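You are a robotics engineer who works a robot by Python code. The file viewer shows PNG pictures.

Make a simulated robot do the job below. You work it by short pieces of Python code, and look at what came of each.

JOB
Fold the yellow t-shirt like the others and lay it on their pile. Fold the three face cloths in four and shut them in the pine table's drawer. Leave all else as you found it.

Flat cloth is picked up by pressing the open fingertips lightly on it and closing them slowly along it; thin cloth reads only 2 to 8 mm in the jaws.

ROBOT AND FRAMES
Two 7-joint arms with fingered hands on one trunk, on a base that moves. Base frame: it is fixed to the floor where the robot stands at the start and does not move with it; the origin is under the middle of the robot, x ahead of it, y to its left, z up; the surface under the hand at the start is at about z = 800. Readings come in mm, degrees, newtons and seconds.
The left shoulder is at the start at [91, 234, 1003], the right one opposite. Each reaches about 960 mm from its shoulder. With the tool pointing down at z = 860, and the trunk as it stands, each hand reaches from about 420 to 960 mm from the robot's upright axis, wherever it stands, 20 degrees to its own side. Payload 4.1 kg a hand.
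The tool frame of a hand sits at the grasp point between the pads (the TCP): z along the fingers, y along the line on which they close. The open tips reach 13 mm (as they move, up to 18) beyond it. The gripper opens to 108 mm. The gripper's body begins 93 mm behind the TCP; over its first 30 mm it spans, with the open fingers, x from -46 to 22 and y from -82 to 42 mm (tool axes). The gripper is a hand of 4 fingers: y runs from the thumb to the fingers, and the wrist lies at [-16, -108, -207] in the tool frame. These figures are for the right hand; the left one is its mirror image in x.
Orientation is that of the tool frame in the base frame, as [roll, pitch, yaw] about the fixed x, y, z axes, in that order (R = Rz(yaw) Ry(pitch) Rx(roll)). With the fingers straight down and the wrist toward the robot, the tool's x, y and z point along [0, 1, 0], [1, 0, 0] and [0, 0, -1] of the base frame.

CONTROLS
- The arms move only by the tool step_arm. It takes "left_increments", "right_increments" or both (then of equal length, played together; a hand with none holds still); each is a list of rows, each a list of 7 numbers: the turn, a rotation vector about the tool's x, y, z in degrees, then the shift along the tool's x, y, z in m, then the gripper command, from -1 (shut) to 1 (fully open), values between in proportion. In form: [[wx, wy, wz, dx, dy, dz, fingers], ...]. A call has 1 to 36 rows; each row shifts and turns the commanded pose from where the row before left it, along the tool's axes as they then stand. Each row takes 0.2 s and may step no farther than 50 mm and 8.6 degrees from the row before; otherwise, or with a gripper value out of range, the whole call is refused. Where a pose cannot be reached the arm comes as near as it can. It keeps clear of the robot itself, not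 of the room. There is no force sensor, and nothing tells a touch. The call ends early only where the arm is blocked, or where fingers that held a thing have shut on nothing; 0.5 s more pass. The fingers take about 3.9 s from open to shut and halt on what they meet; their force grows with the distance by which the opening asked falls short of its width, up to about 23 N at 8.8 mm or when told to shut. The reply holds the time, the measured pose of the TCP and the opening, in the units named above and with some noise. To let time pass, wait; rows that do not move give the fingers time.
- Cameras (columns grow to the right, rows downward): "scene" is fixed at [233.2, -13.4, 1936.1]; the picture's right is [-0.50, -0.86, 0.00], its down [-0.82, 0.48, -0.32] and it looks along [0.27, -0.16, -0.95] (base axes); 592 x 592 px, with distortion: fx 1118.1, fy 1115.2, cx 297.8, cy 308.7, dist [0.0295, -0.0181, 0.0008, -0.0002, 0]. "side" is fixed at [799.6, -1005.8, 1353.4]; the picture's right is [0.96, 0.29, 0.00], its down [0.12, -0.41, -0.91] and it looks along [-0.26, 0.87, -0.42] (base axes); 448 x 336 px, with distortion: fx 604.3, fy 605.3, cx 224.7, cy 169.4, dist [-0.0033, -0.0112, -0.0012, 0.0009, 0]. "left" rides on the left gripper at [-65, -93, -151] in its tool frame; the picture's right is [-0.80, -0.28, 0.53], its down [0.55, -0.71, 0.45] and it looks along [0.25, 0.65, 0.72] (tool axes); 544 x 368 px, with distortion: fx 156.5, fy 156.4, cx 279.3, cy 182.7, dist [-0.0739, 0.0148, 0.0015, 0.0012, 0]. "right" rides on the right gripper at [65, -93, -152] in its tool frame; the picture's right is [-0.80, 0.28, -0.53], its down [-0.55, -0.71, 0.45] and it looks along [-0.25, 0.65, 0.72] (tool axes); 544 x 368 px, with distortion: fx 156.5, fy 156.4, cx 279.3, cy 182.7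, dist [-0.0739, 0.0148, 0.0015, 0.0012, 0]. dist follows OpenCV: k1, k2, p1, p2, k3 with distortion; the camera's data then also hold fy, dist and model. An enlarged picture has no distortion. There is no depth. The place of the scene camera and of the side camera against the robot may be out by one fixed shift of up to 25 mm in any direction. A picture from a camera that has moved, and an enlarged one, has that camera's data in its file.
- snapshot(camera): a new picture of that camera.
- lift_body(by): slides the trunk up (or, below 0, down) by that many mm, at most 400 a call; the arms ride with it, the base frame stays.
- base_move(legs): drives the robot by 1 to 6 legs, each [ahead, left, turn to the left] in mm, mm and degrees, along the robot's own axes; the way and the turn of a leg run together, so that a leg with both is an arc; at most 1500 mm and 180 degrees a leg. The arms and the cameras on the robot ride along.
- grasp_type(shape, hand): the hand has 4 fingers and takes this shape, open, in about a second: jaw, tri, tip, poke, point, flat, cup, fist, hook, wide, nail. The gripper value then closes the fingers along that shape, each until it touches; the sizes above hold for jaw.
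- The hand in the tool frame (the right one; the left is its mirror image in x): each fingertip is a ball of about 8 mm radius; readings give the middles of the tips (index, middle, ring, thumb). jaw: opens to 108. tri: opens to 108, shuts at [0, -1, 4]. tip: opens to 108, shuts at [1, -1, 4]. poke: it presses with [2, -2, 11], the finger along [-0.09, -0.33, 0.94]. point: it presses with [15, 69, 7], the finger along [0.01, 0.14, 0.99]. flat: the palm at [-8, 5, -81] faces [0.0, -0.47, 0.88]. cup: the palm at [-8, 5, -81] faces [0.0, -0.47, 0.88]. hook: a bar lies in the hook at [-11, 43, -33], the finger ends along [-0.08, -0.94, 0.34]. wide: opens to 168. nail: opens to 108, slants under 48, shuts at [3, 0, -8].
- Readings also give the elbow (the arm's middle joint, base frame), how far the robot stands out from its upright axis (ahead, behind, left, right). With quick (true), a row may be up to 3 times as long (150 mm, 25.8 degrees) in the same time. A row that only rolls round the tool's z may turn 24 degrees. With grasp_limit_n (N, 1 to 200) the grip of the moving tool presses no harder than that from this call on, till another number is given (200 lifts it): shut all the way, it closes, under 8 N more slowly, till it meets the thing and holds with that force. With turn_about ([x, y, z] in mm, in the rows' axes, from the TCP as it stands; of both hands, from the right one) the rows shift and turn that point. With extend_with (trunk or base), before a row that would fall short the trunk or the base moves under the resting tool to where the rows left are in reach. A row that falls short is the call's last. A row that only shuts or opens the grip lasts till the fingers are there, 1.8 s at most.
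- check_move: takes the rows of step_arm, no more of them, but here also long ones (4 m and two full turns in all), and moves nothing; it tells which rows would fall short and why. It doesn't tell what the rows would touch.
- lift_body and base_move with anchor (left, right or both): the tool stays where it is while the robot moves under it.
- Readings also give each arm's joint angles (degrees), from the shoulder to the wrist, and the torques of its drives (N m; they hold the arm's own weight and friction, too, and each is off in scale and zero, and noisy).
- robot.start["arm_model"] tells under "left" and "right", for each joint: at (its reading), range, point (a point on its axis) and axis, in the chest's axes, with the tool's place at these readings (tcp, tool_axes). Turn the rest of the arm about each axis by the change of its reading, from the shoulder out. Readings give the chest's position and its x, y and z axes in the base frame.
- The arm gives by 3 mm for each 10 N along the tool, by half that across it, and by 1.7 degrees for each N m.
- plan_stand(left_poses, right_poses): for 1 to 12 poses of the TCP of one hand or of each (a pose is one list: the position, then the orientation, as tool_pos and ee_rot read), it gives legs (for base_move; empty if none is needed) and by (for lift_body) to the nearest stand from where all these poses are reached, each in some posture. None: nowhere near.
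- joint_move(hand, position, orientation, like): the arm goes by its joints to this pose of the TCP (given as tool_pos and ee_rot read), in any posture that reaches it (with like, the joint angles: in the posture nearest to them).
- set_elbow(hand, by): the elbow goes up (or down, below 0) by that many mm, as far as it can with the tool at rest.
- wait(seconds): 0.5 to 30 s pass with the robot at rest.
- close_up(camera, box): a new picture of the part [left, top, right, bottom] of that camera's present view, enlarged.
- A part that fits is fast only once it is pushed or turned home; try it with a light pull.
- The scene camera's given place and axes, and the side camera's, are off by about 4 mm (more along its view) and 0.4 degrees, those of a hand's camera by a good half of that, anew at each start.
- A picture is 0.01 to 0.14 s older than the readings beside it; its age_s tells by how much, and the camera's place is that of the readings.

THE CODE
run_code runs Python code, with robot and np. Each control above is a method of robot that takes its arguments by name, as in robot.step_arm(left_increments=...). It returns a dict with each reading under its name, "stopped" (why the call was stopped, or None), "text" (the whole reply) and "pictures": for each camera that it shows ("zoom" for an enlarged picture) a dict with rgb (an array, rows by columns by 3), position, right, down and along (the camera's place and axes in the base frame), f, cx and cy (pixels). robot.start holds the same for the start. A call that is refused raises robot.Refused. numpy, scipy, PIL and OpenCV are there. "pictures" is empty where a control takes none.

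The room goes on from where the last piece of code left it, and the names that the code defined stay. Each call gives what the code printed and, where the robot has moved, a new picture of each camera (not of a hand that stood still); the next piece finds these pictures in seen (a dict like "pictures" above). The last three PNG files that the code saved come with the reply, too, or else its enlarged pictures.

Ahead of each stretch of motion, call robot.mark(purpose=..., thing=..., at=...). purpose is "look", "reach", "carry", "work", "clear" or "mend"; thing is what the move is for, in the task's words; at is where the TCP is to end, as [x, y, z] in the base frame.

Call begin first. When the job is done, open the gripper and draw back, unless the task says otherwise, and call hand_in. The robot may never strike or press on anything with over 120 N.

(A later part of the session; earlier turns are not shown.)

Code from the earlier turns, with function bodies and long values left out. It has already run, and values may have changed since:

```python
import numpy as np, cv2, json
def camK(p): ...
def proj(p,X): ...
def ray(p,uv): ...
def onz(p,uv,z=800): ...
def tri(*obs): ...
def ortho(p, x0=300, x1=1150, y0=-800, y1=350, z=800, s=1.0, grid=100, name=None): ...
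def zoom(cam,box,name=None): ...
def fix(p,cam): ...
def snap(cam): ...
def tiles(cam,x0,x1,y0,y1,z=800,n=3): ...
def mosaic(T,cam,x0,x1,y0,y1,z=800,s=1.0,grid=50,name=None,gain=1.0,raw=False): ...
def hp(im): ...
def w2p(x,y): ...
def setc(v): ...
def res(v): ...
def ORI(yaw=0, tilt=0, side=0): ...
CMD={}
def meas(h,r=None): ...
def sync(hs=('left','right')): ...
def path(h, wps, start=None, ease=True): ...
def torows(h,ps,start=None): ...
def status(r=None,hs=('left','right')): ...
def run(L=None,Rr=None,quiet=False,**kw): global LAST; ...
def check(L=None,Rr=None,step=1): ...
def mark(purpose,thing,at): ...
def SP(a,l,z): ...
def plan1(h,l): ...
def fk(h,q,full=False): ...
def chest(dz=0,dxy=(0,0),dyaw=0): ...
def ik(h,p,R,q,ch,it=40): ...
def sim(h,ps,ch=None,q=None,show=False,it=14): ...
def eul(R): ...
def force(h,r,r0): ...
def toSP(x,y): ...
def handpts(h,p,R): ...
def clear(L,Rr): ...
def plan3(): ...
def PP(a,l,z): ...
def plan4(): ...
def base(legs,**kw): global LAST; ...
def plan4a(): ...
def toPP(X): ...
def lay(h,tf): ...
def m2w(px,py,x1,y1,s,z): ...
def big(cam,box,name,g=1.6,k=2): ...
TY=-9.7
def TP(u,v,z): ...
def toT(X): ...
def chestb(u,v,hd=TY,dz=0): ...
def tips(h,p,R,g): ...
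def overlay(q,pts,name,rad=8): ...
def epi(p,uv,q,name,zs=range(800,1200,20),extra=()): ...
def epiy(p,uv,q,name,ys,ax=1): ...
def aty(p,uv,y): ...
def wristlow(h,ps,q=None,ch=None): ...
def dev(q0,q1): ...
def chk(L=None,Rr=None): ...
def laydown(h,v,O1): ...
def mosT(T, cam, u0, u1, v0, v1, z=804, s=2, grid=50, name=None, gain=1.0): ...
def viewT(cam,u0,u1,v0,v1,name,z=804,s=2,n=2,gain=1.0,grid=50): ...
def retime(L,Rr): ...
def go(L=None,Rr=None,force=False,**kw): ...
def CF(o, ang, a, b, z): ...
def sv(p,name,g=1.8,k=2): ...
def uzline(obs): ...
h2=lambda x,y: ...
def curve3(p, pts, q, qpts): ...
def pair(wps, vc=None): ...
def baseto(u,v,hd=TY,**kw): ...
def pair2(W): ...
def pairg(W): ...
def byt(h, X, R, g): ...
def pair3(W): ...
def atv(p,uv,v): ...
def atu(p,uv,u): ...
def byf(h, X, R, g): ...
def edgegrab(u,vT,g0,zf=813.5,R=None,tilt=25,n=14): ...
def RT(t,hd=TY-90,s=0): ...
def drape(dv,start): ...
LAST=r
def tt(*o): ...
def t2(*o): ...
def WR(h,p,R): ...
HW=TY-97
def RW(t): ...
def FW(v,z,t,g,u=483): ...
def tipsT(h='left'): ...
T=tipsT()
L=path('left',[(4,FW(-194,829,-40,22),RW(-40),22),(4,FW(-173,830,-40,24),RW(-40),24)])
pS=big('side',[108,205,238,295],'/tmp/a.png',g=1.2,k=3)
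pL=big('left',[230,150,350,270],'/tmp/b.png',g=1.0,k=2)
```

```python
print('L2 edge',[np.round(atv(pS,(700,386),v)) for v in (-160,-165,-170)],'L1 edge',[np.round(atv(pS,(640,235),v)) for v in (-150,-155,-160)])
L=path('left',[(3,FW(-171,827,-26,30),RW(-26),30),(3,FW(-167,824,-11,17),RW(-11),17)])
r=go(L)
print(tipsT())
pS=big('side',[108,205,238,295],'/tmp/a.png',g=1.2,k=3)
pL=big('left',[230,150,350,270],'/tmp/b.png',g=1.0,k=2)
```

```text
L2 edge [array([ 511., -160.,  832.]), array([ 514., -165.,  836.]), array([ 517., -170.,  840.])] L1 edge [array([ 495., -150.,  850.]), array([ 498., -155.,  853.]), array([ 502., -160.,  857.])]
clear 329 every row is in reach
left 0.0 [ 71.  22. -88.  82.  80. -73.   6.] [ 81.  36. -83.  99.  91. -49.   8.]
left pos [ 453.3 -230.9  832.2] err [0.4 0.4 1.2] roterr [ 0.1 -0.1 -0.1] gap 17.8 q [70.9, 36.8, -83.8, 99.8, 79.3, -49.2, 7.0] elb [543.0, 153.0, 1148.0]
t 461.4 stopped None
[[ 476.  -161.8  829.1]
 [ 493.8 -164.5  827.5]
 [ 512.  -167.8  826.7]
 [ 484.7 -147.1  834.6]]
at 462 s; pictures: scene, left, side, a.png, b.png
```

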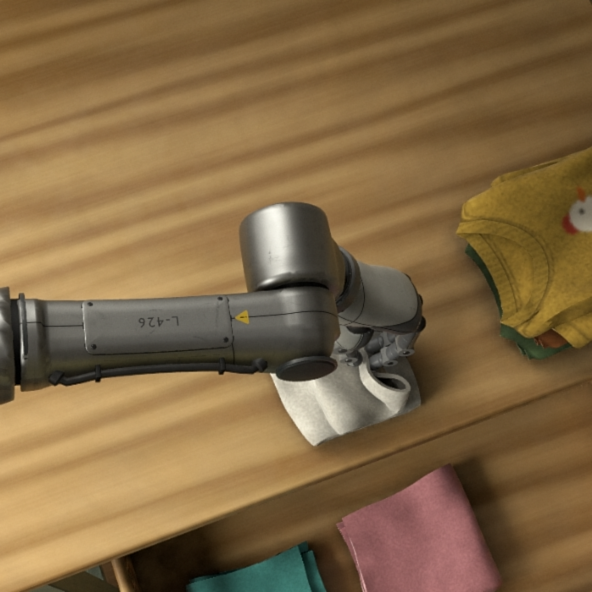

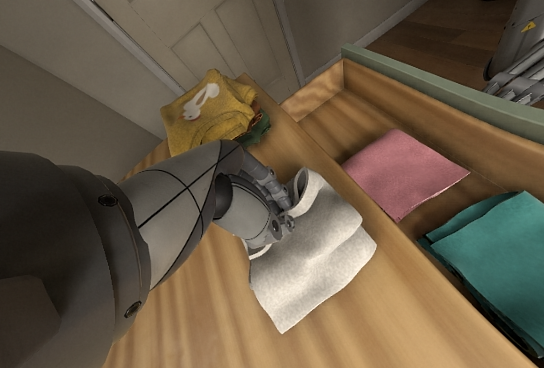

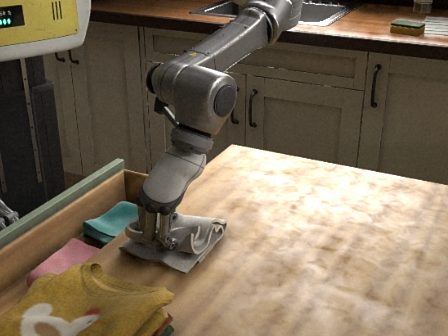

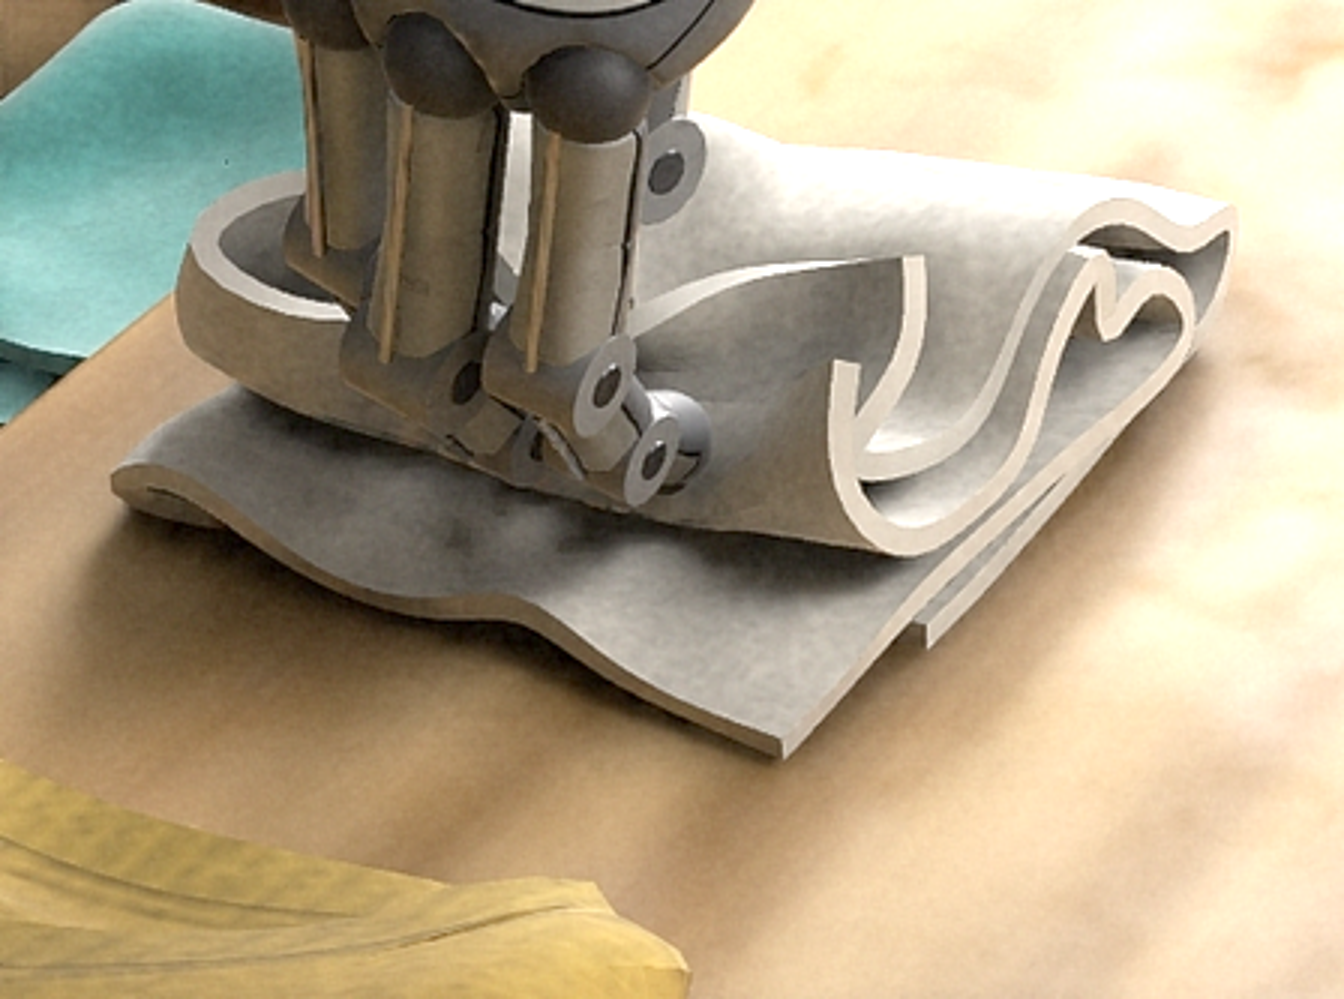

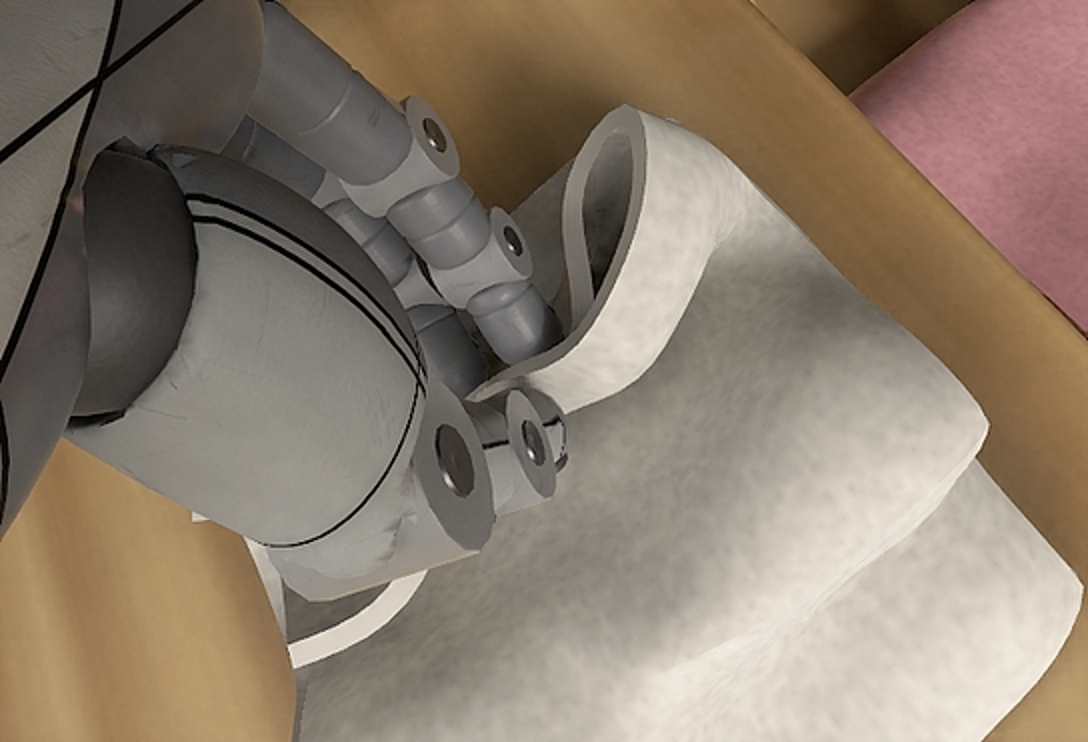

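```python
pS=big('side',[125,215,200,271],'/tmp/a.png',g=1.7,k=3)
pL=big('left',[265,175,315,225],'/tmp/b.png',g=1.2,k=2)
T=tipsT();print(T,LAST['left_fingertips'])
print(np.round(proj(pS,[TP(*t) for t in T])),np.round(proj(pL,[TP(*t) for t in T])))
```

```text
[[ 476.  -161.8  829.1]
 [ 493.8 -164.5  827.5]
 [ 512.  -167.8  826.7]
 [ 484.7 -147.1  834.6]] [[-8.2, 12.1, 1.8], [9.9, 12.9, 1.1], [28.2, 14.0, -0.6], [-1.7, -4.4, -1.4]]
[[561. 378.]
 [715. 454.]
 [872. 527.]
 [726. 272.]] [[466. 402.]
 [288. 502.]
 [108. 593.]
 [443. 596.]]
at 462 s; pictures: a.png, b.png
```

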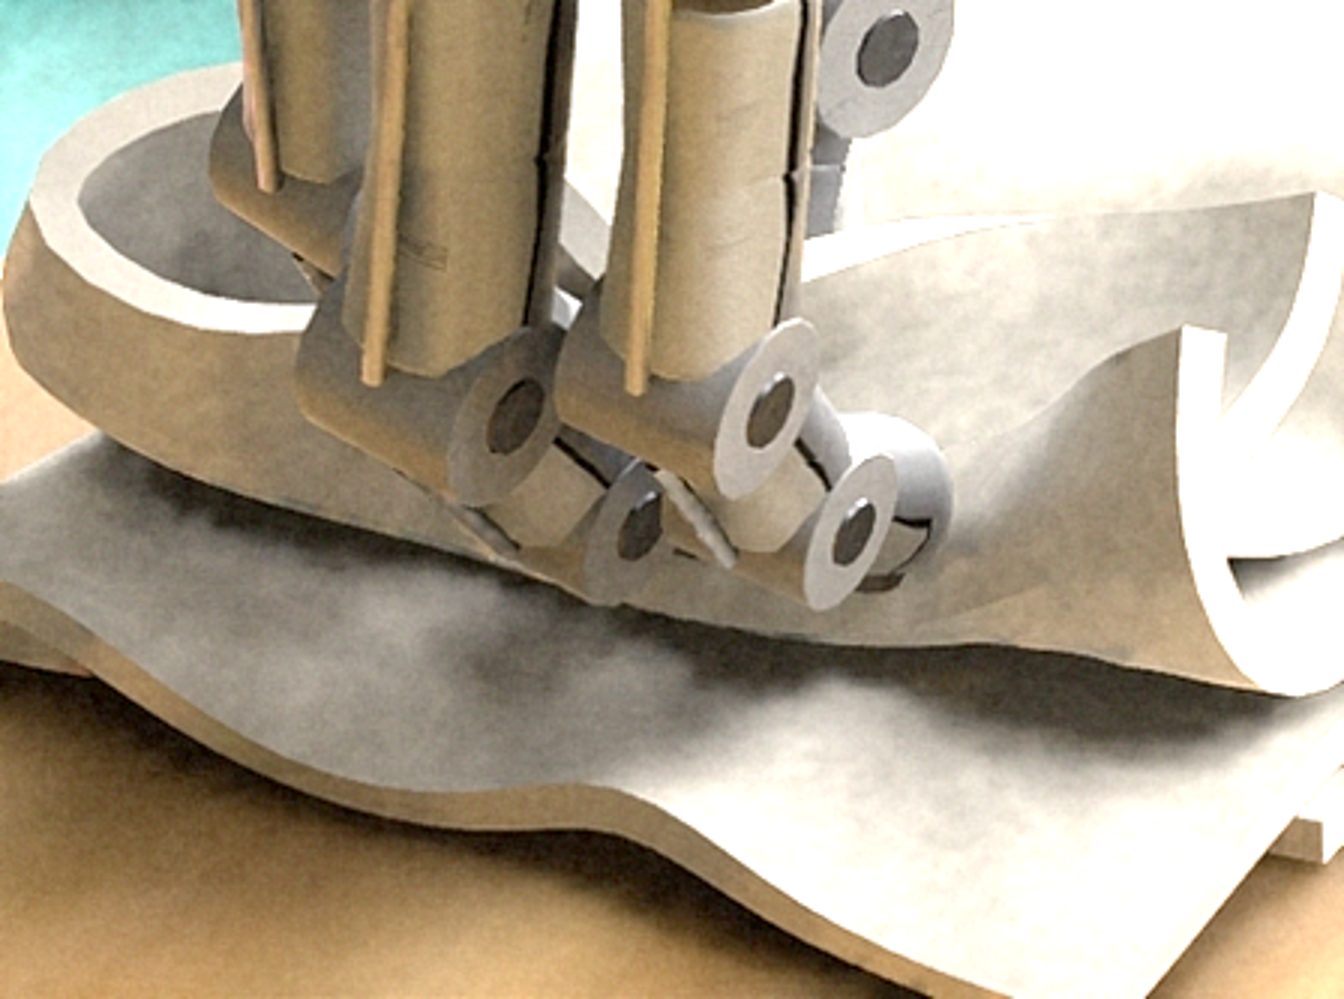

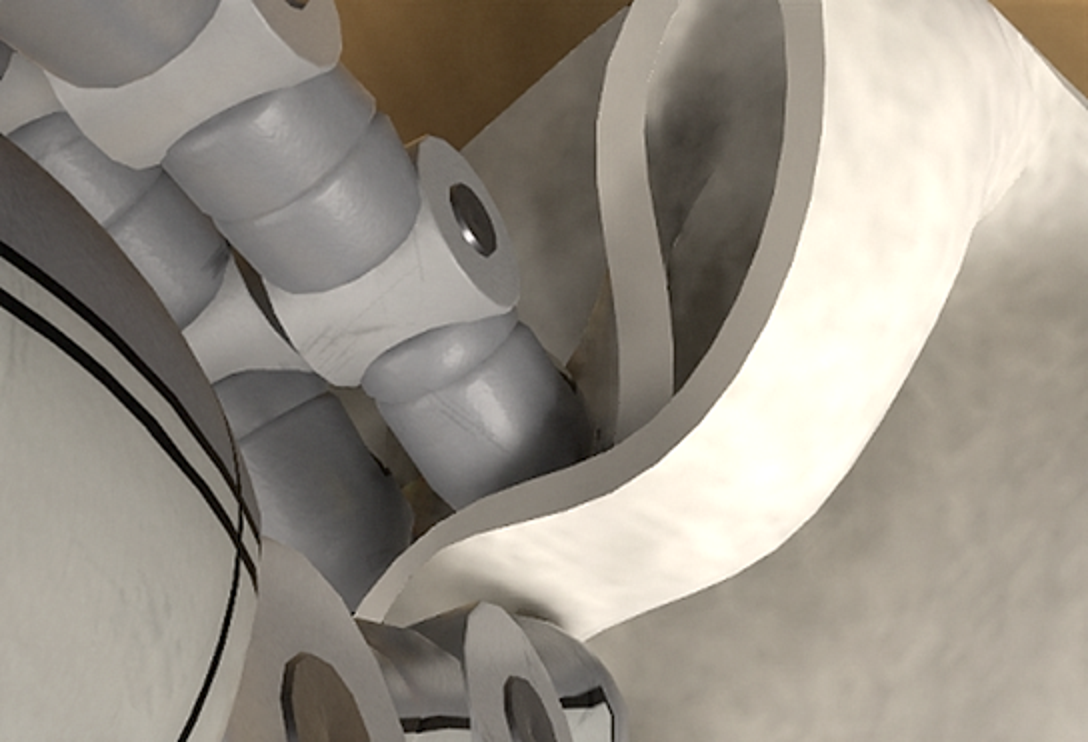

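```python
mark('mend','white face cloth',FW(-158,820,-8,0))
L=path('left',[(2,FW(-173,825,-14,30),RW(-14),30),(3,FW(-184,819,-17,40),RW(-17),40)])
r=go(L)
print(tipsT())
pS=big('side',[108,205,238,295],'/tmp/a.png',g=1.2,k=3)
pL=big('left',[230,150,350,270],'/tmp/b.png',g=1.0,k=2)
```

```text
clear 330 every row is in reach
left 0.0 [ 71.  32. -85.  94.  81. -54.   6.] [ 74.  36. -84.  98.  83. -50.   7.]
left pos [ 453.3 -238.6  831. ] err [ 0.4 -0.2  0. ] roterr [-0.3  0.2 -0. ] gap 38.6 q [73.6, 33.0, -84.9, 95.5, 82.1, -54.2, 7.1] elb [536.0, 124.0, 1155.0]
t 463.8 stopped None
[[ 475.8 -182.7  820.2]
 [ 493.  -185.3  817.9]
 [ 511.6 -188.7  819.3]
 [ 491.5 -131.5  836.1]]
at 464 s; pictures: scene, left, side, a.png, b.png
```

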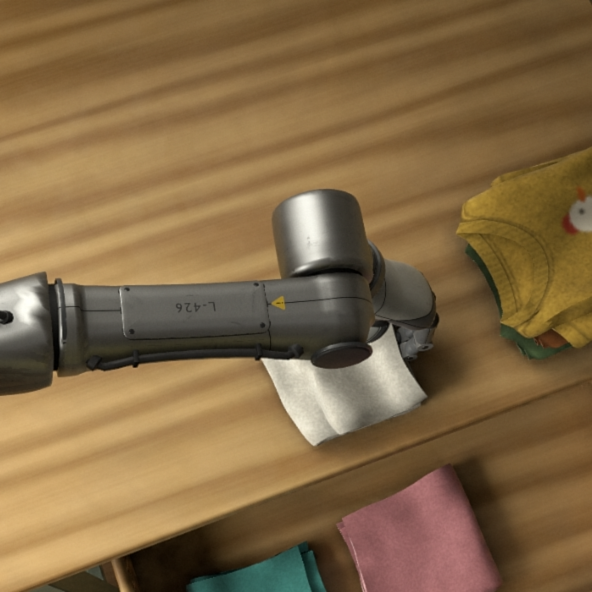

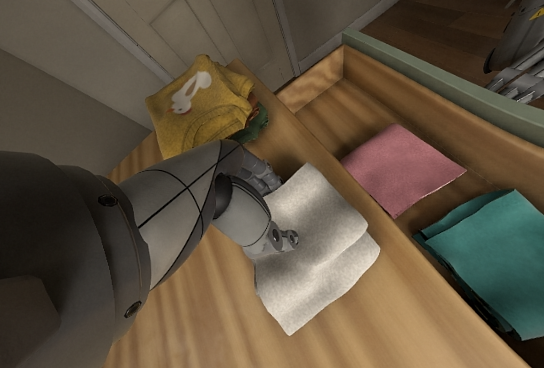

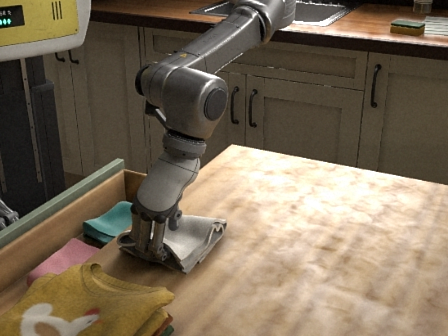

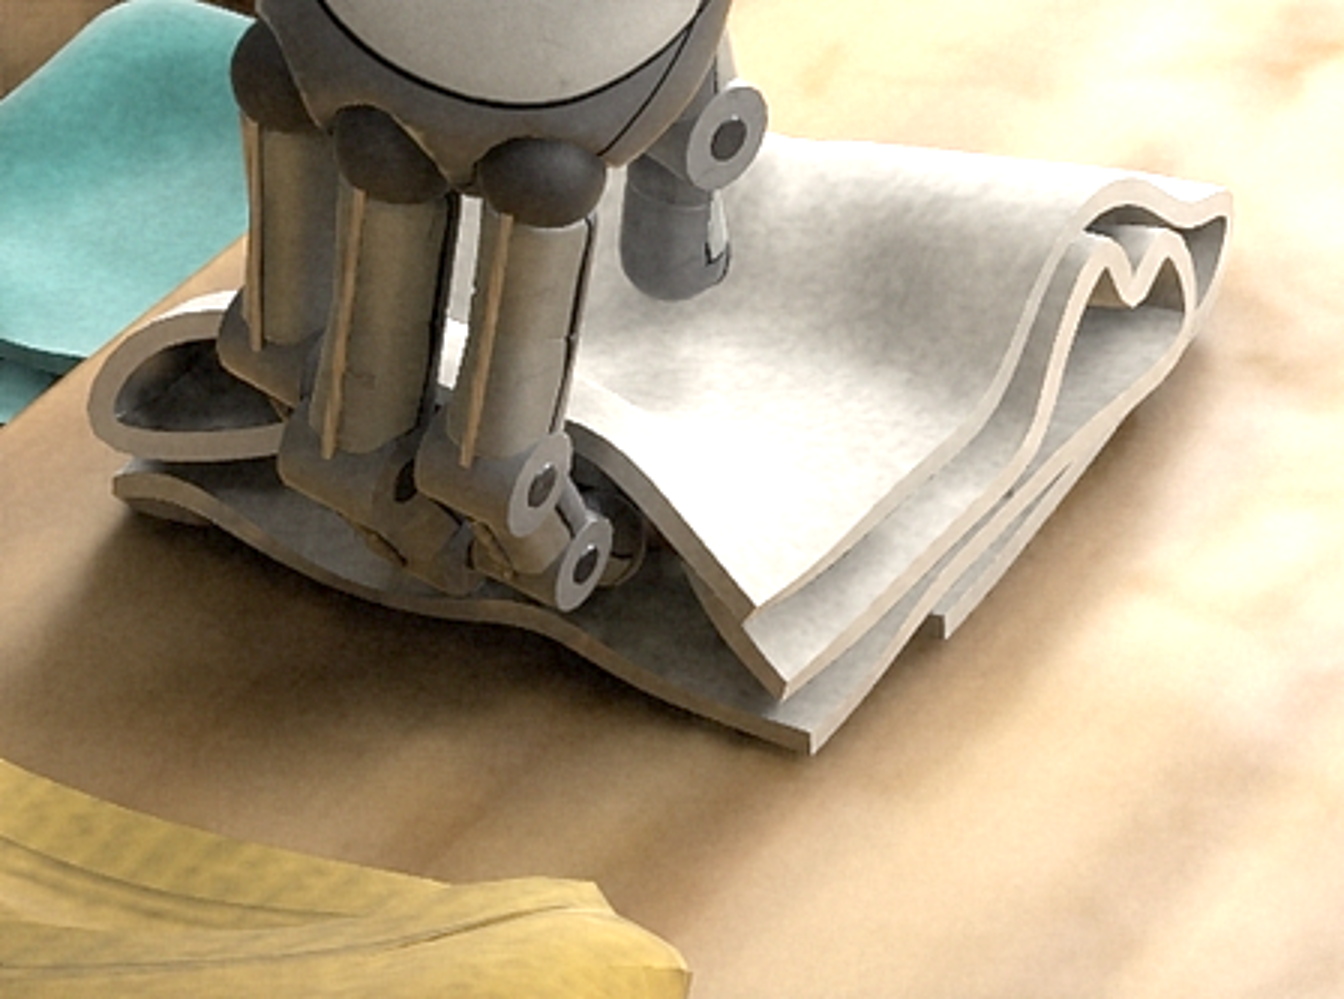

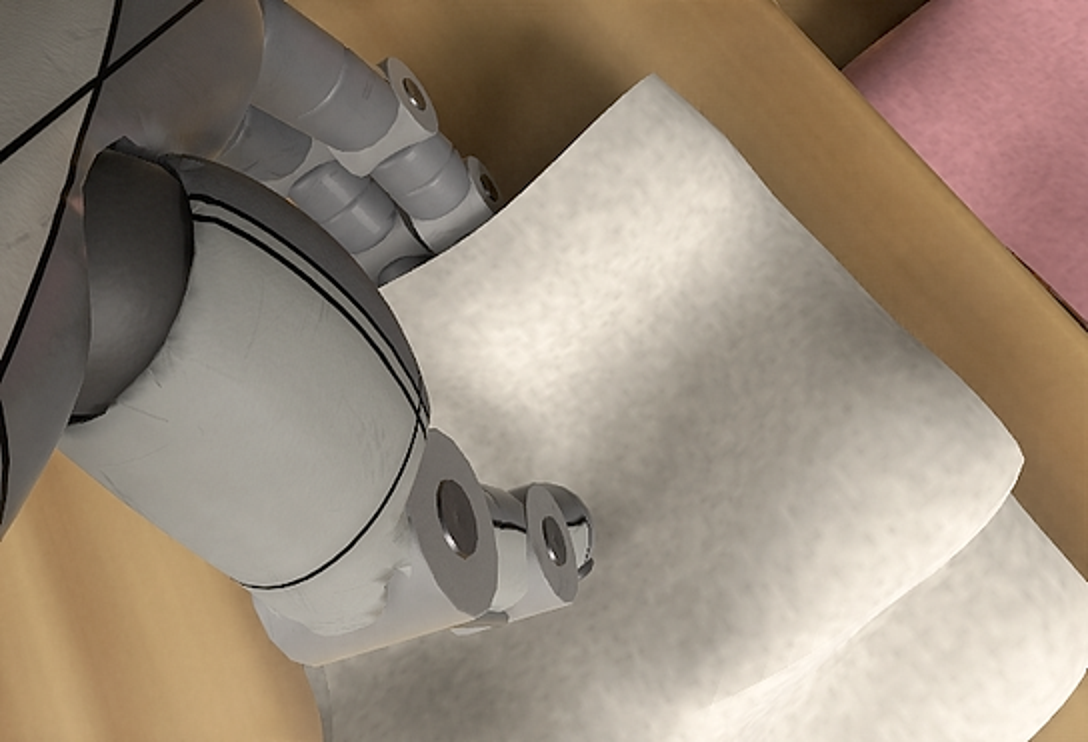

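```python
L=path('left',[(3,FW(-176,819,-9,28),RW(-9),28),(3,FW(-164,819,-10,15),RW(-10),15),(3,FW(-155,820,-12,0),RW(-12),0),(2,None,None,0)])
r=go(L)
print(tipsT())
pS=big('side',[108,205,238,295],'/tmp/a.png',g=1.2,k=3)
pL=big('left',[230,150,350,270],'/tmp/b.png',g=1.0,k=2)
```

```text
clear 326 every row is in reach
left 0.0 [ 70.  33. -85.  95.  79. -53.   5.] [ 73.  37. -83.  99.  82. -47.   6.]
left pos [ 452.5 -227.3  826.5] err [0.  0.3 1. ] roterr [-0.  -0.1 -0.1] gap 8.9 q [70.5, 36.5, -84.0, 99.7, 78.8, -50.0, 7.2] elb [542.0, 153.0, 1144.0]
t 466.5 stopped None
[[ 474.4 -158.5  820.7]
 [ 492.1 -160.2  820. ]
 [ 510.3 -159.5  821.4]
 [ 483.2 -140.9  827. ]]
at 467 s; pictures: scene, left, side, a.png, b.png
```

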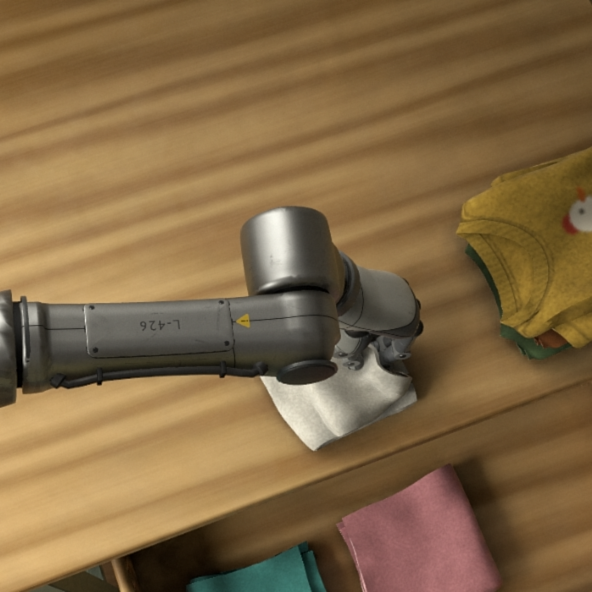

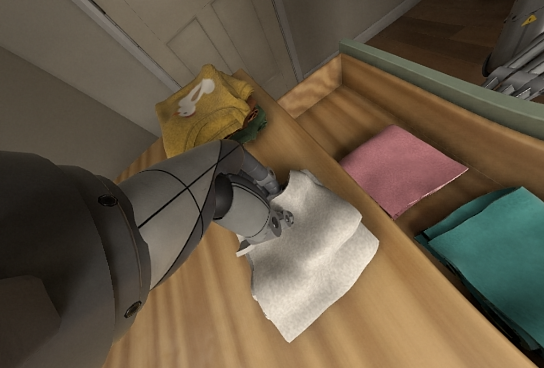

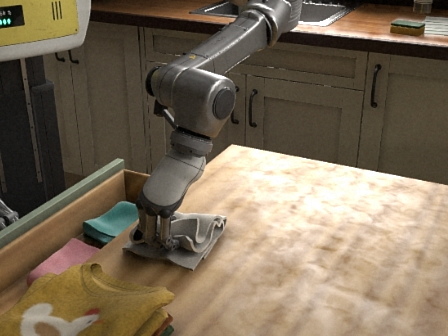

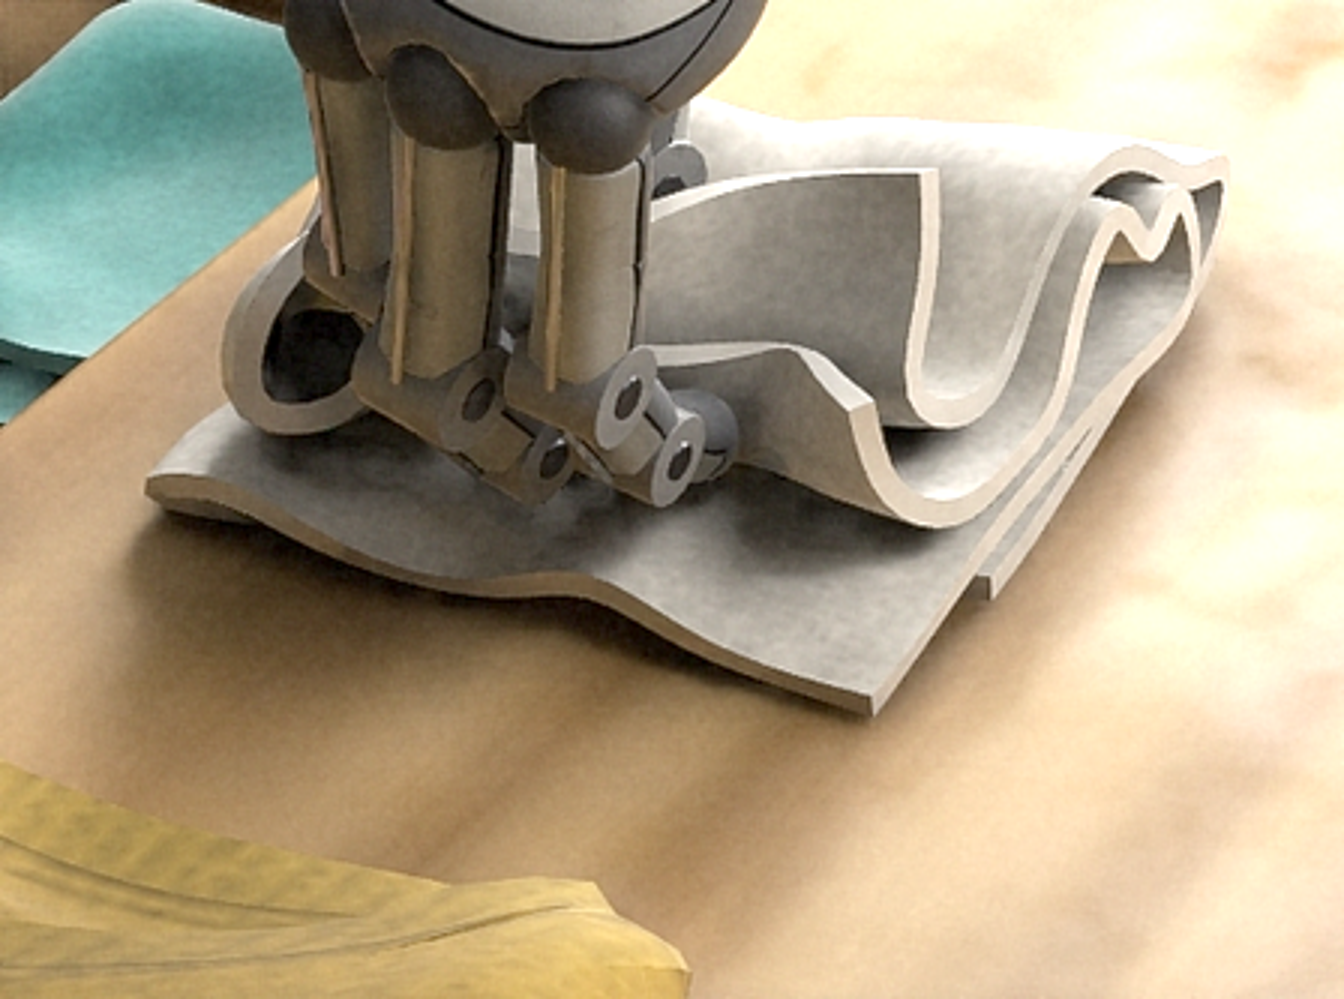

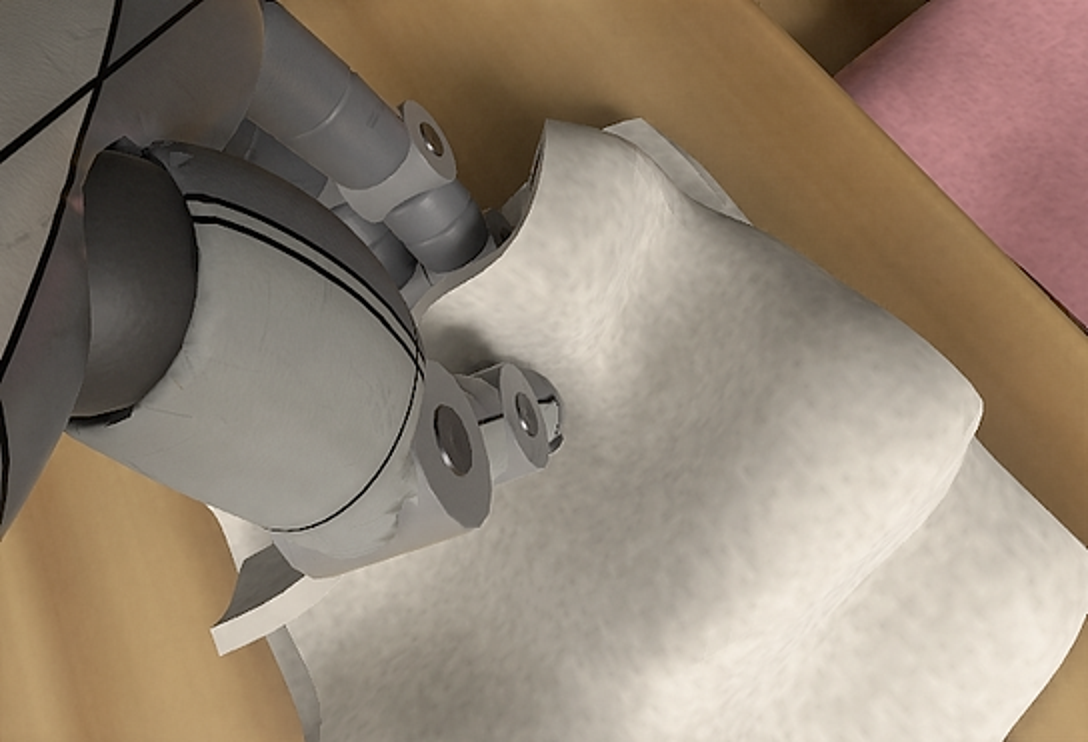

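```python
L=path('left',[(3,TP(484,-125,890),ORI(HW,-10,-5),0),(4,TP(480,-75,985),ORI(HW,-7,-2),0),(4,TP(468,-100,1095),RT(-6,TY-98),0),(4,TP(370,-190,1100),RT(-7,TY-99),0),(4,TP(297,-243,1025),RT(-8,TY-100),0)])
mark('carry','white face cloth',TP(297,-243,1025))
r=go(L)
pL=big('left',[230,150,400,320],'/tmp/a.png',g=1.0,k=2)
pS=big('side',[0,60,260,310],'/tmp/b.png',g=1.2,k=2)
pC=big('scene',[330,380,592,592],'/tmp/c.png',g=1.1,k=1)
```

```text
clear 301 every row is in reach
left 0.0 [ 71.  27. -84. 100.  73. -60.   7.] [ 95.  57. -70. 123.  94. -50.  41.]
left pos [ 251.1 -290.1 1024.5] err [-0.7 -0.5 -0.5] roterr [-0.1  0.1  0.1] gap 7.0 q [92.2, 26.6, -79.3, 119.7, 72.0, -59.5, 42.1] elb [509.0, 47.0, 1267.0]
t 471.1 stopped None
at 472 s; pictures: scene, left, side, a.png, b.png, c.png
```

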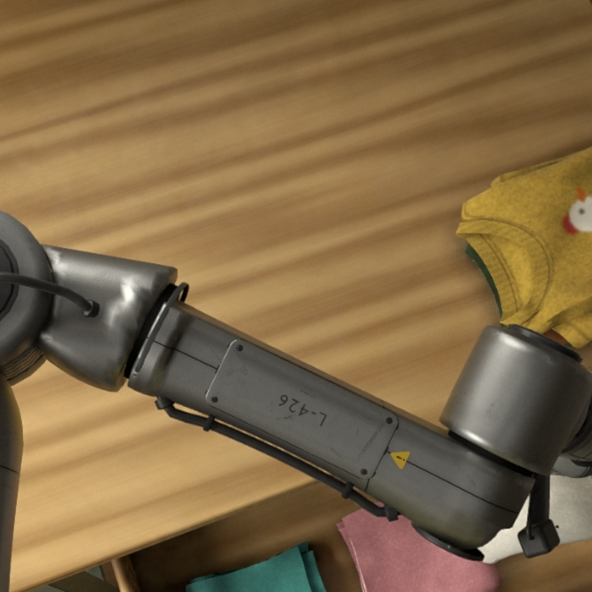

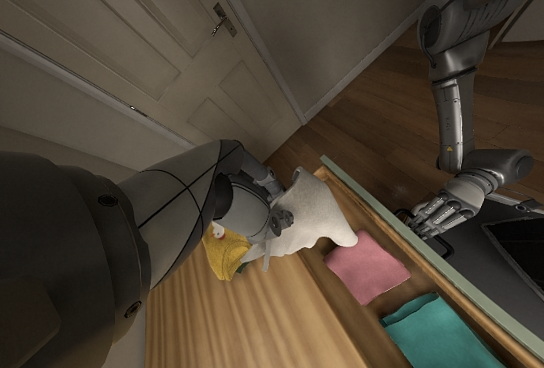

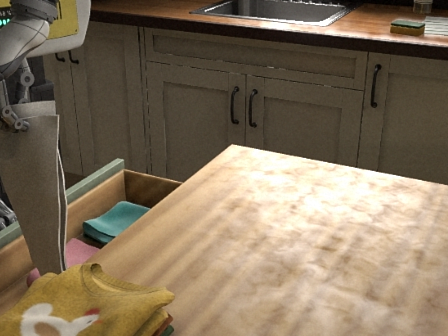

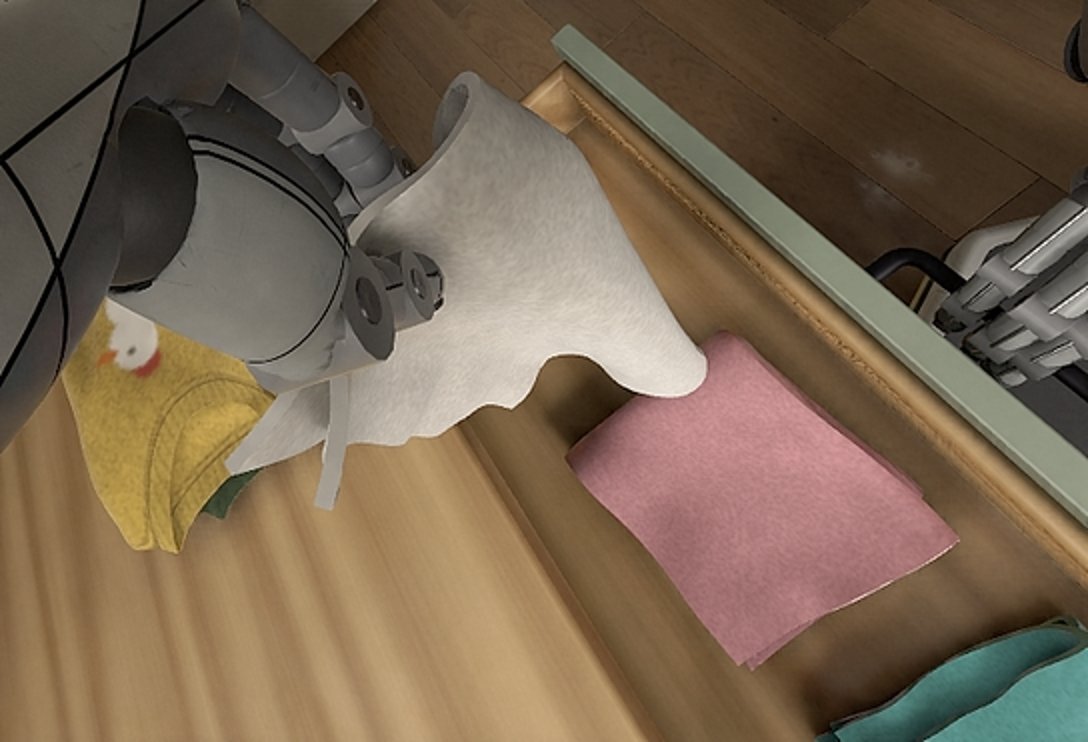

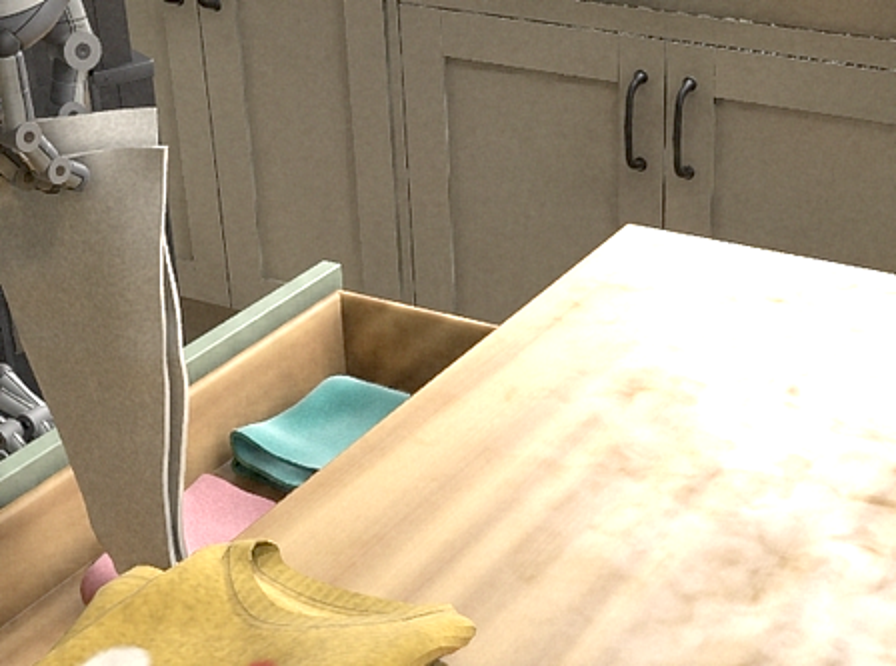

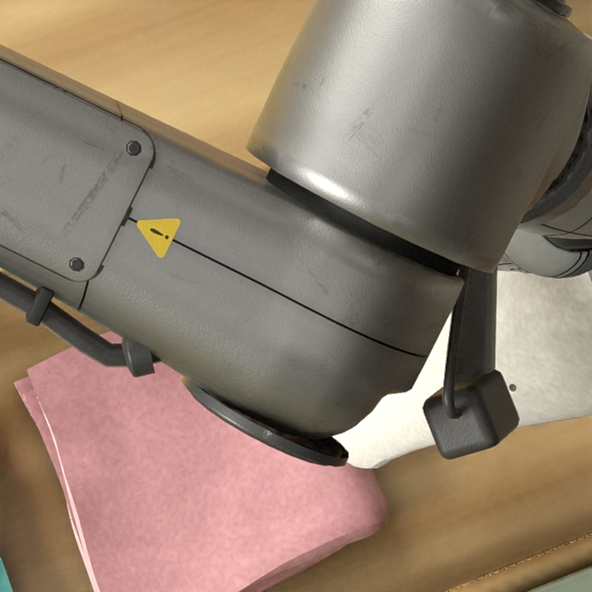

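```python
print('tube bottom',tt((pL,(706,372)),(pC,(368,468))),tt((pS,(113,568)),(pL,(706,372)),(pC,(368,468))))
print('far top L2',tt((pS,(165,148)),(pL,(230,470))),'L1',tt((pS,(157,108)),(pL,(323,507))))
c0=toT(CMD['left'][0])
for z in (735,745,755): print(z,[np.round(toT(onz(pL,uv,z)[0])-c0) for uv in ((706,372),(660,396),(570,355),(512,408))])
for v in (-215,-230,-245): print(v,[np.round(atv(pS,uv,v)-c0) for uv in ((113,568),(175,560),(184,555),(185,400),(165,400),(60,430),(2,290))])
pL2=big('left',[270,190,370,280],'/tmp/a.png',g=1.0,k=2)
pS2=big('side',[0,190,110,290],'/tmp/b.png',g=1.4,k=2)
```

```text
tube bottom (array([ -44.,   54., -173.]), [2.4, 2.4]) (array([ -41.,   35., -306.]), [2.4, 8.8, 6.6])
far top L2 (array([64., 18., 13.]), [2.0, 2.0]) L1 (array([37., 45., 23.]), [1.1, 1.1])
735 [array([ -39.,   45., -290.]), array([  -8.,   40., -290.]), array([  21.,  -11., -290.]), array([  75.,   -8., -290.])]
745 [array([ -39.,   46., -280.]), array([  -9.,   41., -280.]), array([  19.,   -9., -280.]), array([  72.,   -6., -280.])]
755 [array([ -39.,   46., -270.]), array([ -10.,   42., -270.]), array([  18.,   -7., -270.]), array([  69.,   -4., -270.])]
-215 [array([ -37.,   28., -301.]), array([  18.,   28., -278.]), array([  27.,   28., -272.]), array([  44.,   28., -155.]), array([  28.,   28., -159.]), array([ -64.,   28., -203.]), array([ -94.,   28., -111.])]
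-230 [array([ -21.,   13., -287.]), array([  33.,   13., -264.]), array([  41.,   13., -258.]), array([  58.,   13., -144.]), array([  42.,   13., -148.]), array([ -48.,   13., -191.]), array([ -76.,   13., -101.])]
-245 [array([  -5.,   -2., -273.]), array([  48.,   -2., -251.]), array([  55.,   -2., -244.]), array([  72.,   -2., -133.]), array([  57.,   -2., -137.]), array([ -31.,   -2., -179.]), array([-59.,  -2., -91.])]
at 474 s; pictures: a.png, b.png
```

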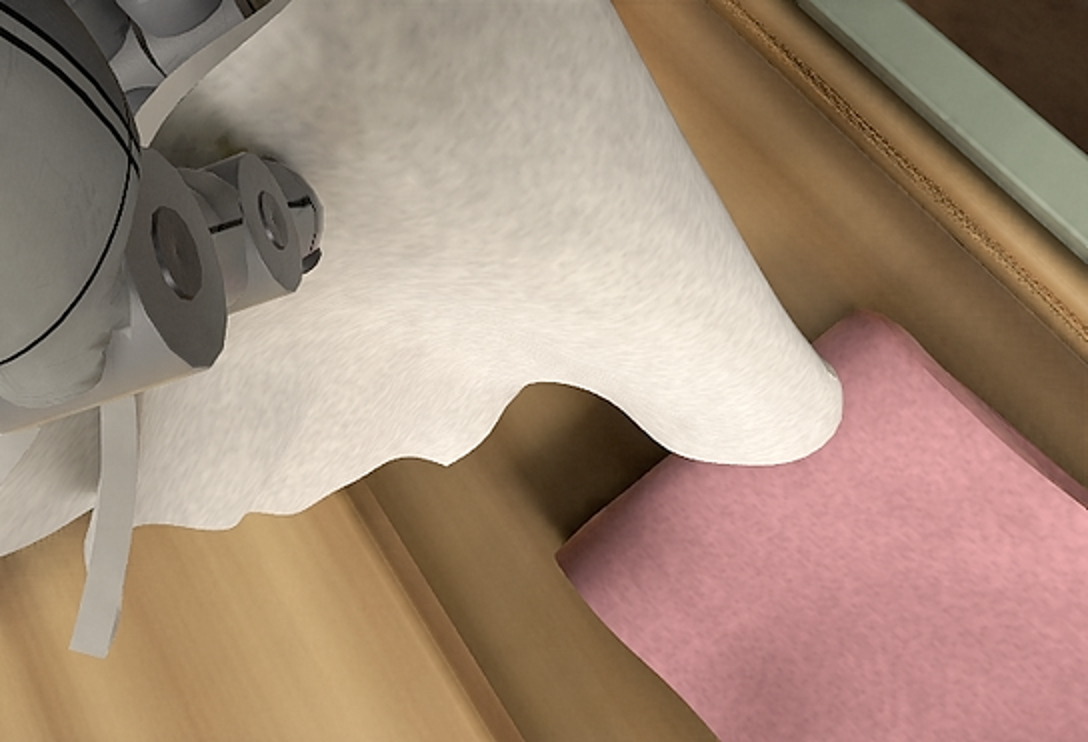

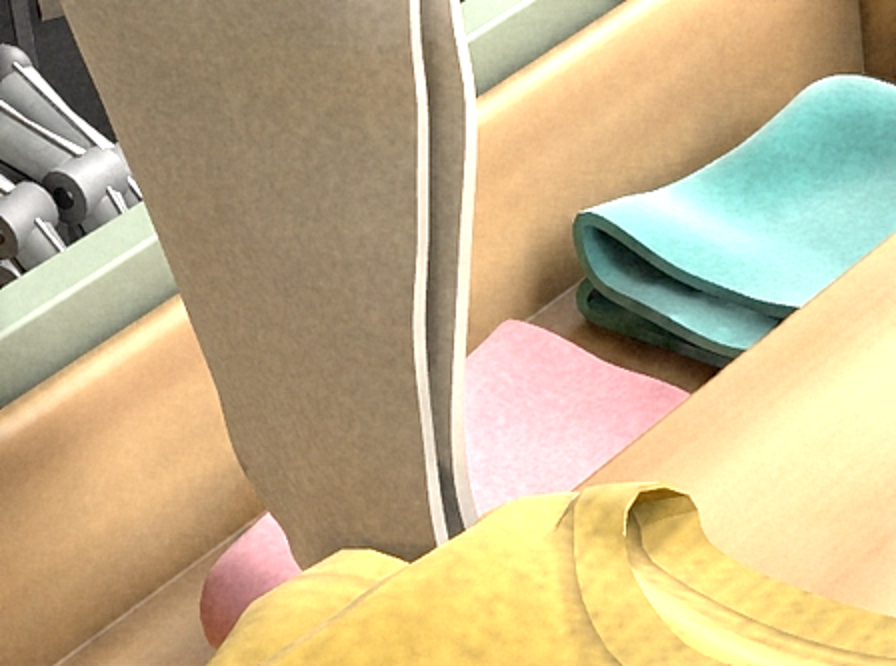

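```python
HD=TY-90
L=path('left',[(2,TP(286,-243,992),RT(-8,TY-92),0),(2,TP(284,-246,967),RT(-8,HD),0),(2,TP(284,-259,945),RT(-9,HD),0),(4,TP(285,-326,896),RT(-12,HD),0),(3,TP(286,-374,845),RT(-10,HD),0),(3,TP(286,-388,810),RT(-3,HD),0)])
mark('work','white face cloth',TP(286,-268,724))
r=go(L)
pL=big('left',[240,150,460,368],'/tmp/a.png',g=1.0,k=2)
viewT('left',180,400,-430,-160,'/tmp/b.png',z=688,s=3,gain=1.1);
```

```text
clear 240 every row is in reach
left 0.0 [ 76.  -0. -94.  81.  49. -62.  44.] [ 91.  26. -81. 121.  68. -45.  57.]
left pos [ 216.  -430.6  809.6] err [-0.5  0.  -0.4] roterr [-0.   0.  -0.1] gap 6.7 q [76.2, 0.3, -93.3, 81.8, 47.8, -45.7, 48.1] elb [405.0, -42.0, 1107.0]
t 478.0 stopped None
at 478 s; pictures: scene, left, side, a.png, b.png
```

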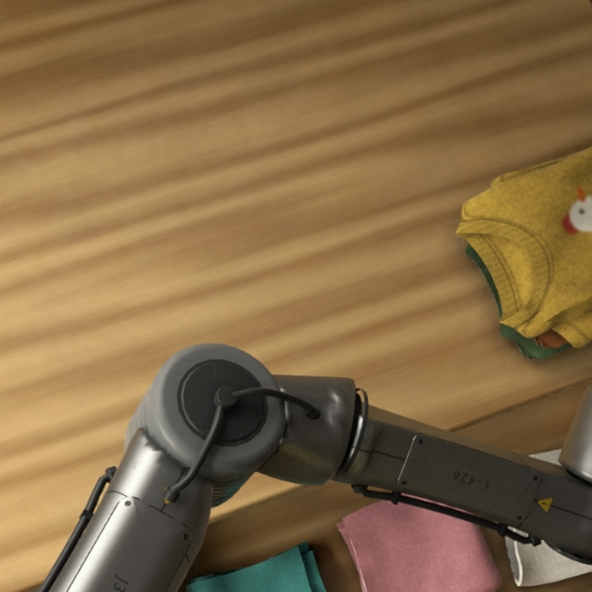

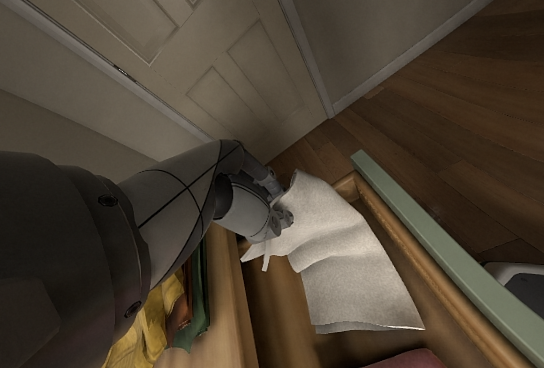

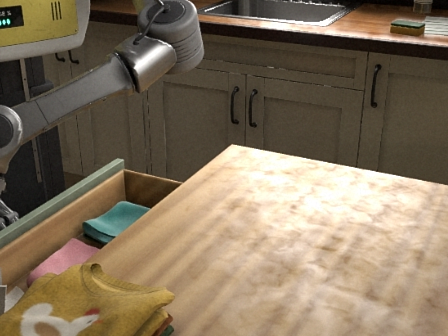

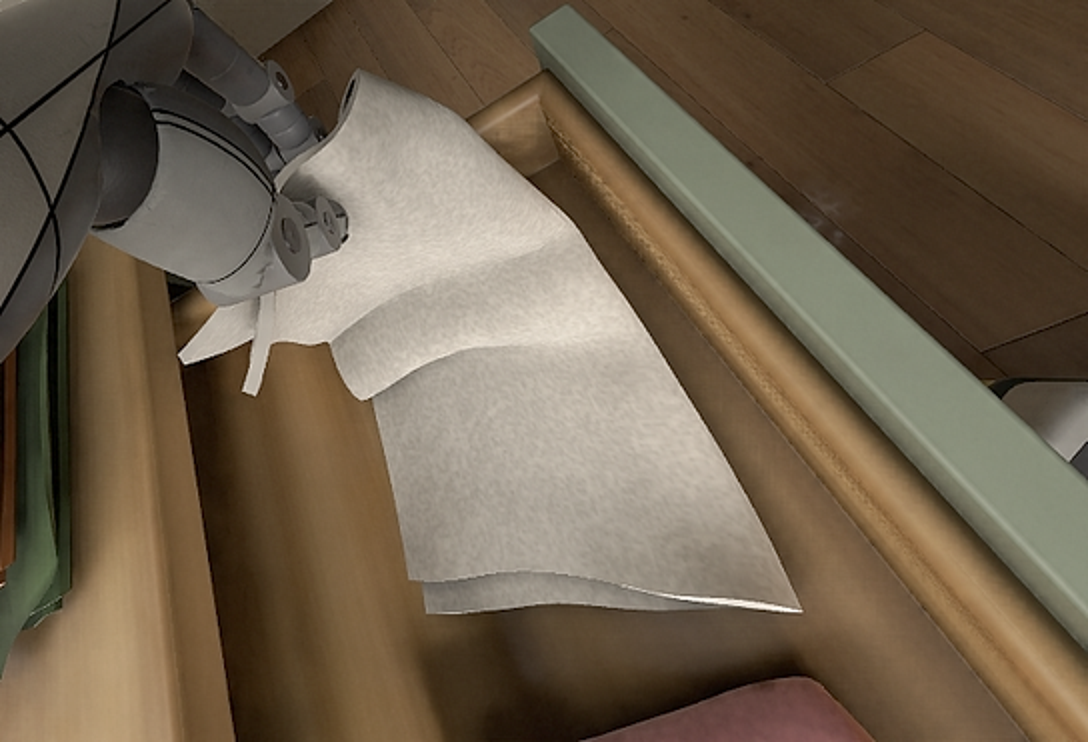

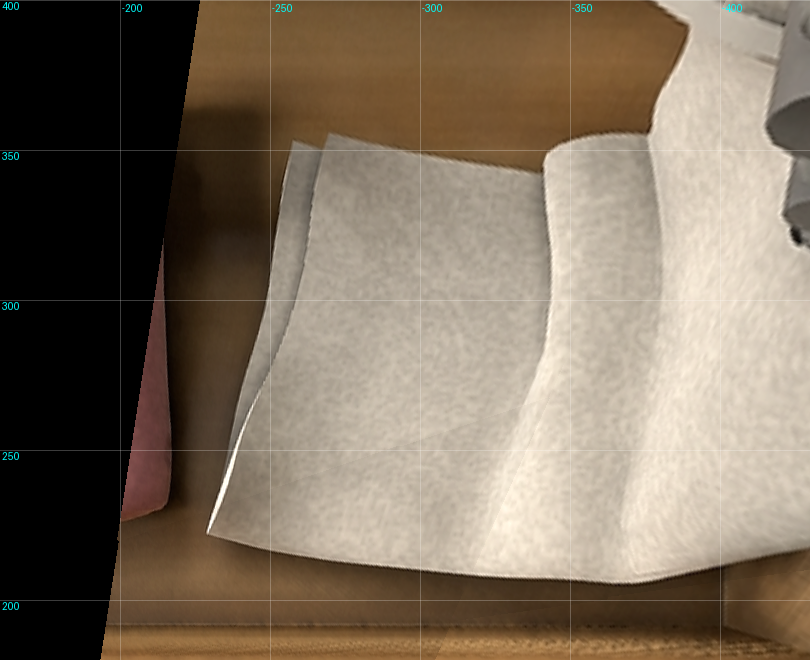

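```python
L=path('left',[(3,TP(279,-396,832),RT(0,TY-99),0),(3,TP(279,-368,818),RT(10,TY-100),0),(2,TP(281,-345,796),RT(16,TY-100),0)])
r=go(L)
pL=big('left',[220,130,440,350],'/tmp/a.png',g=1.0,k=2)
viewT('left',180,400,-430,-160,'/tmp/b.png',z=688,s=3,gain=1.1);
```

```text
clear 174 every row is in reach
left 0.0 [ 59.   0. -93.  81.  22. -44.  38.] [ 79.  12. -90.  92.  54. -30.  46.]
left pos [ 218.3 -386.6  796.2] err [-0.6  0.8  0.2] roterr [-0.2 -0.2  0.2] gap 6.7 q [58.5, 11.9, -89.7, 93.1, 21.3, -31.4, 44.4] elb [442.0, 60.0, 1018.0]
t 480.4 stopped None
at 481 s; pictures: scene, left, side, a.png, b.png
```

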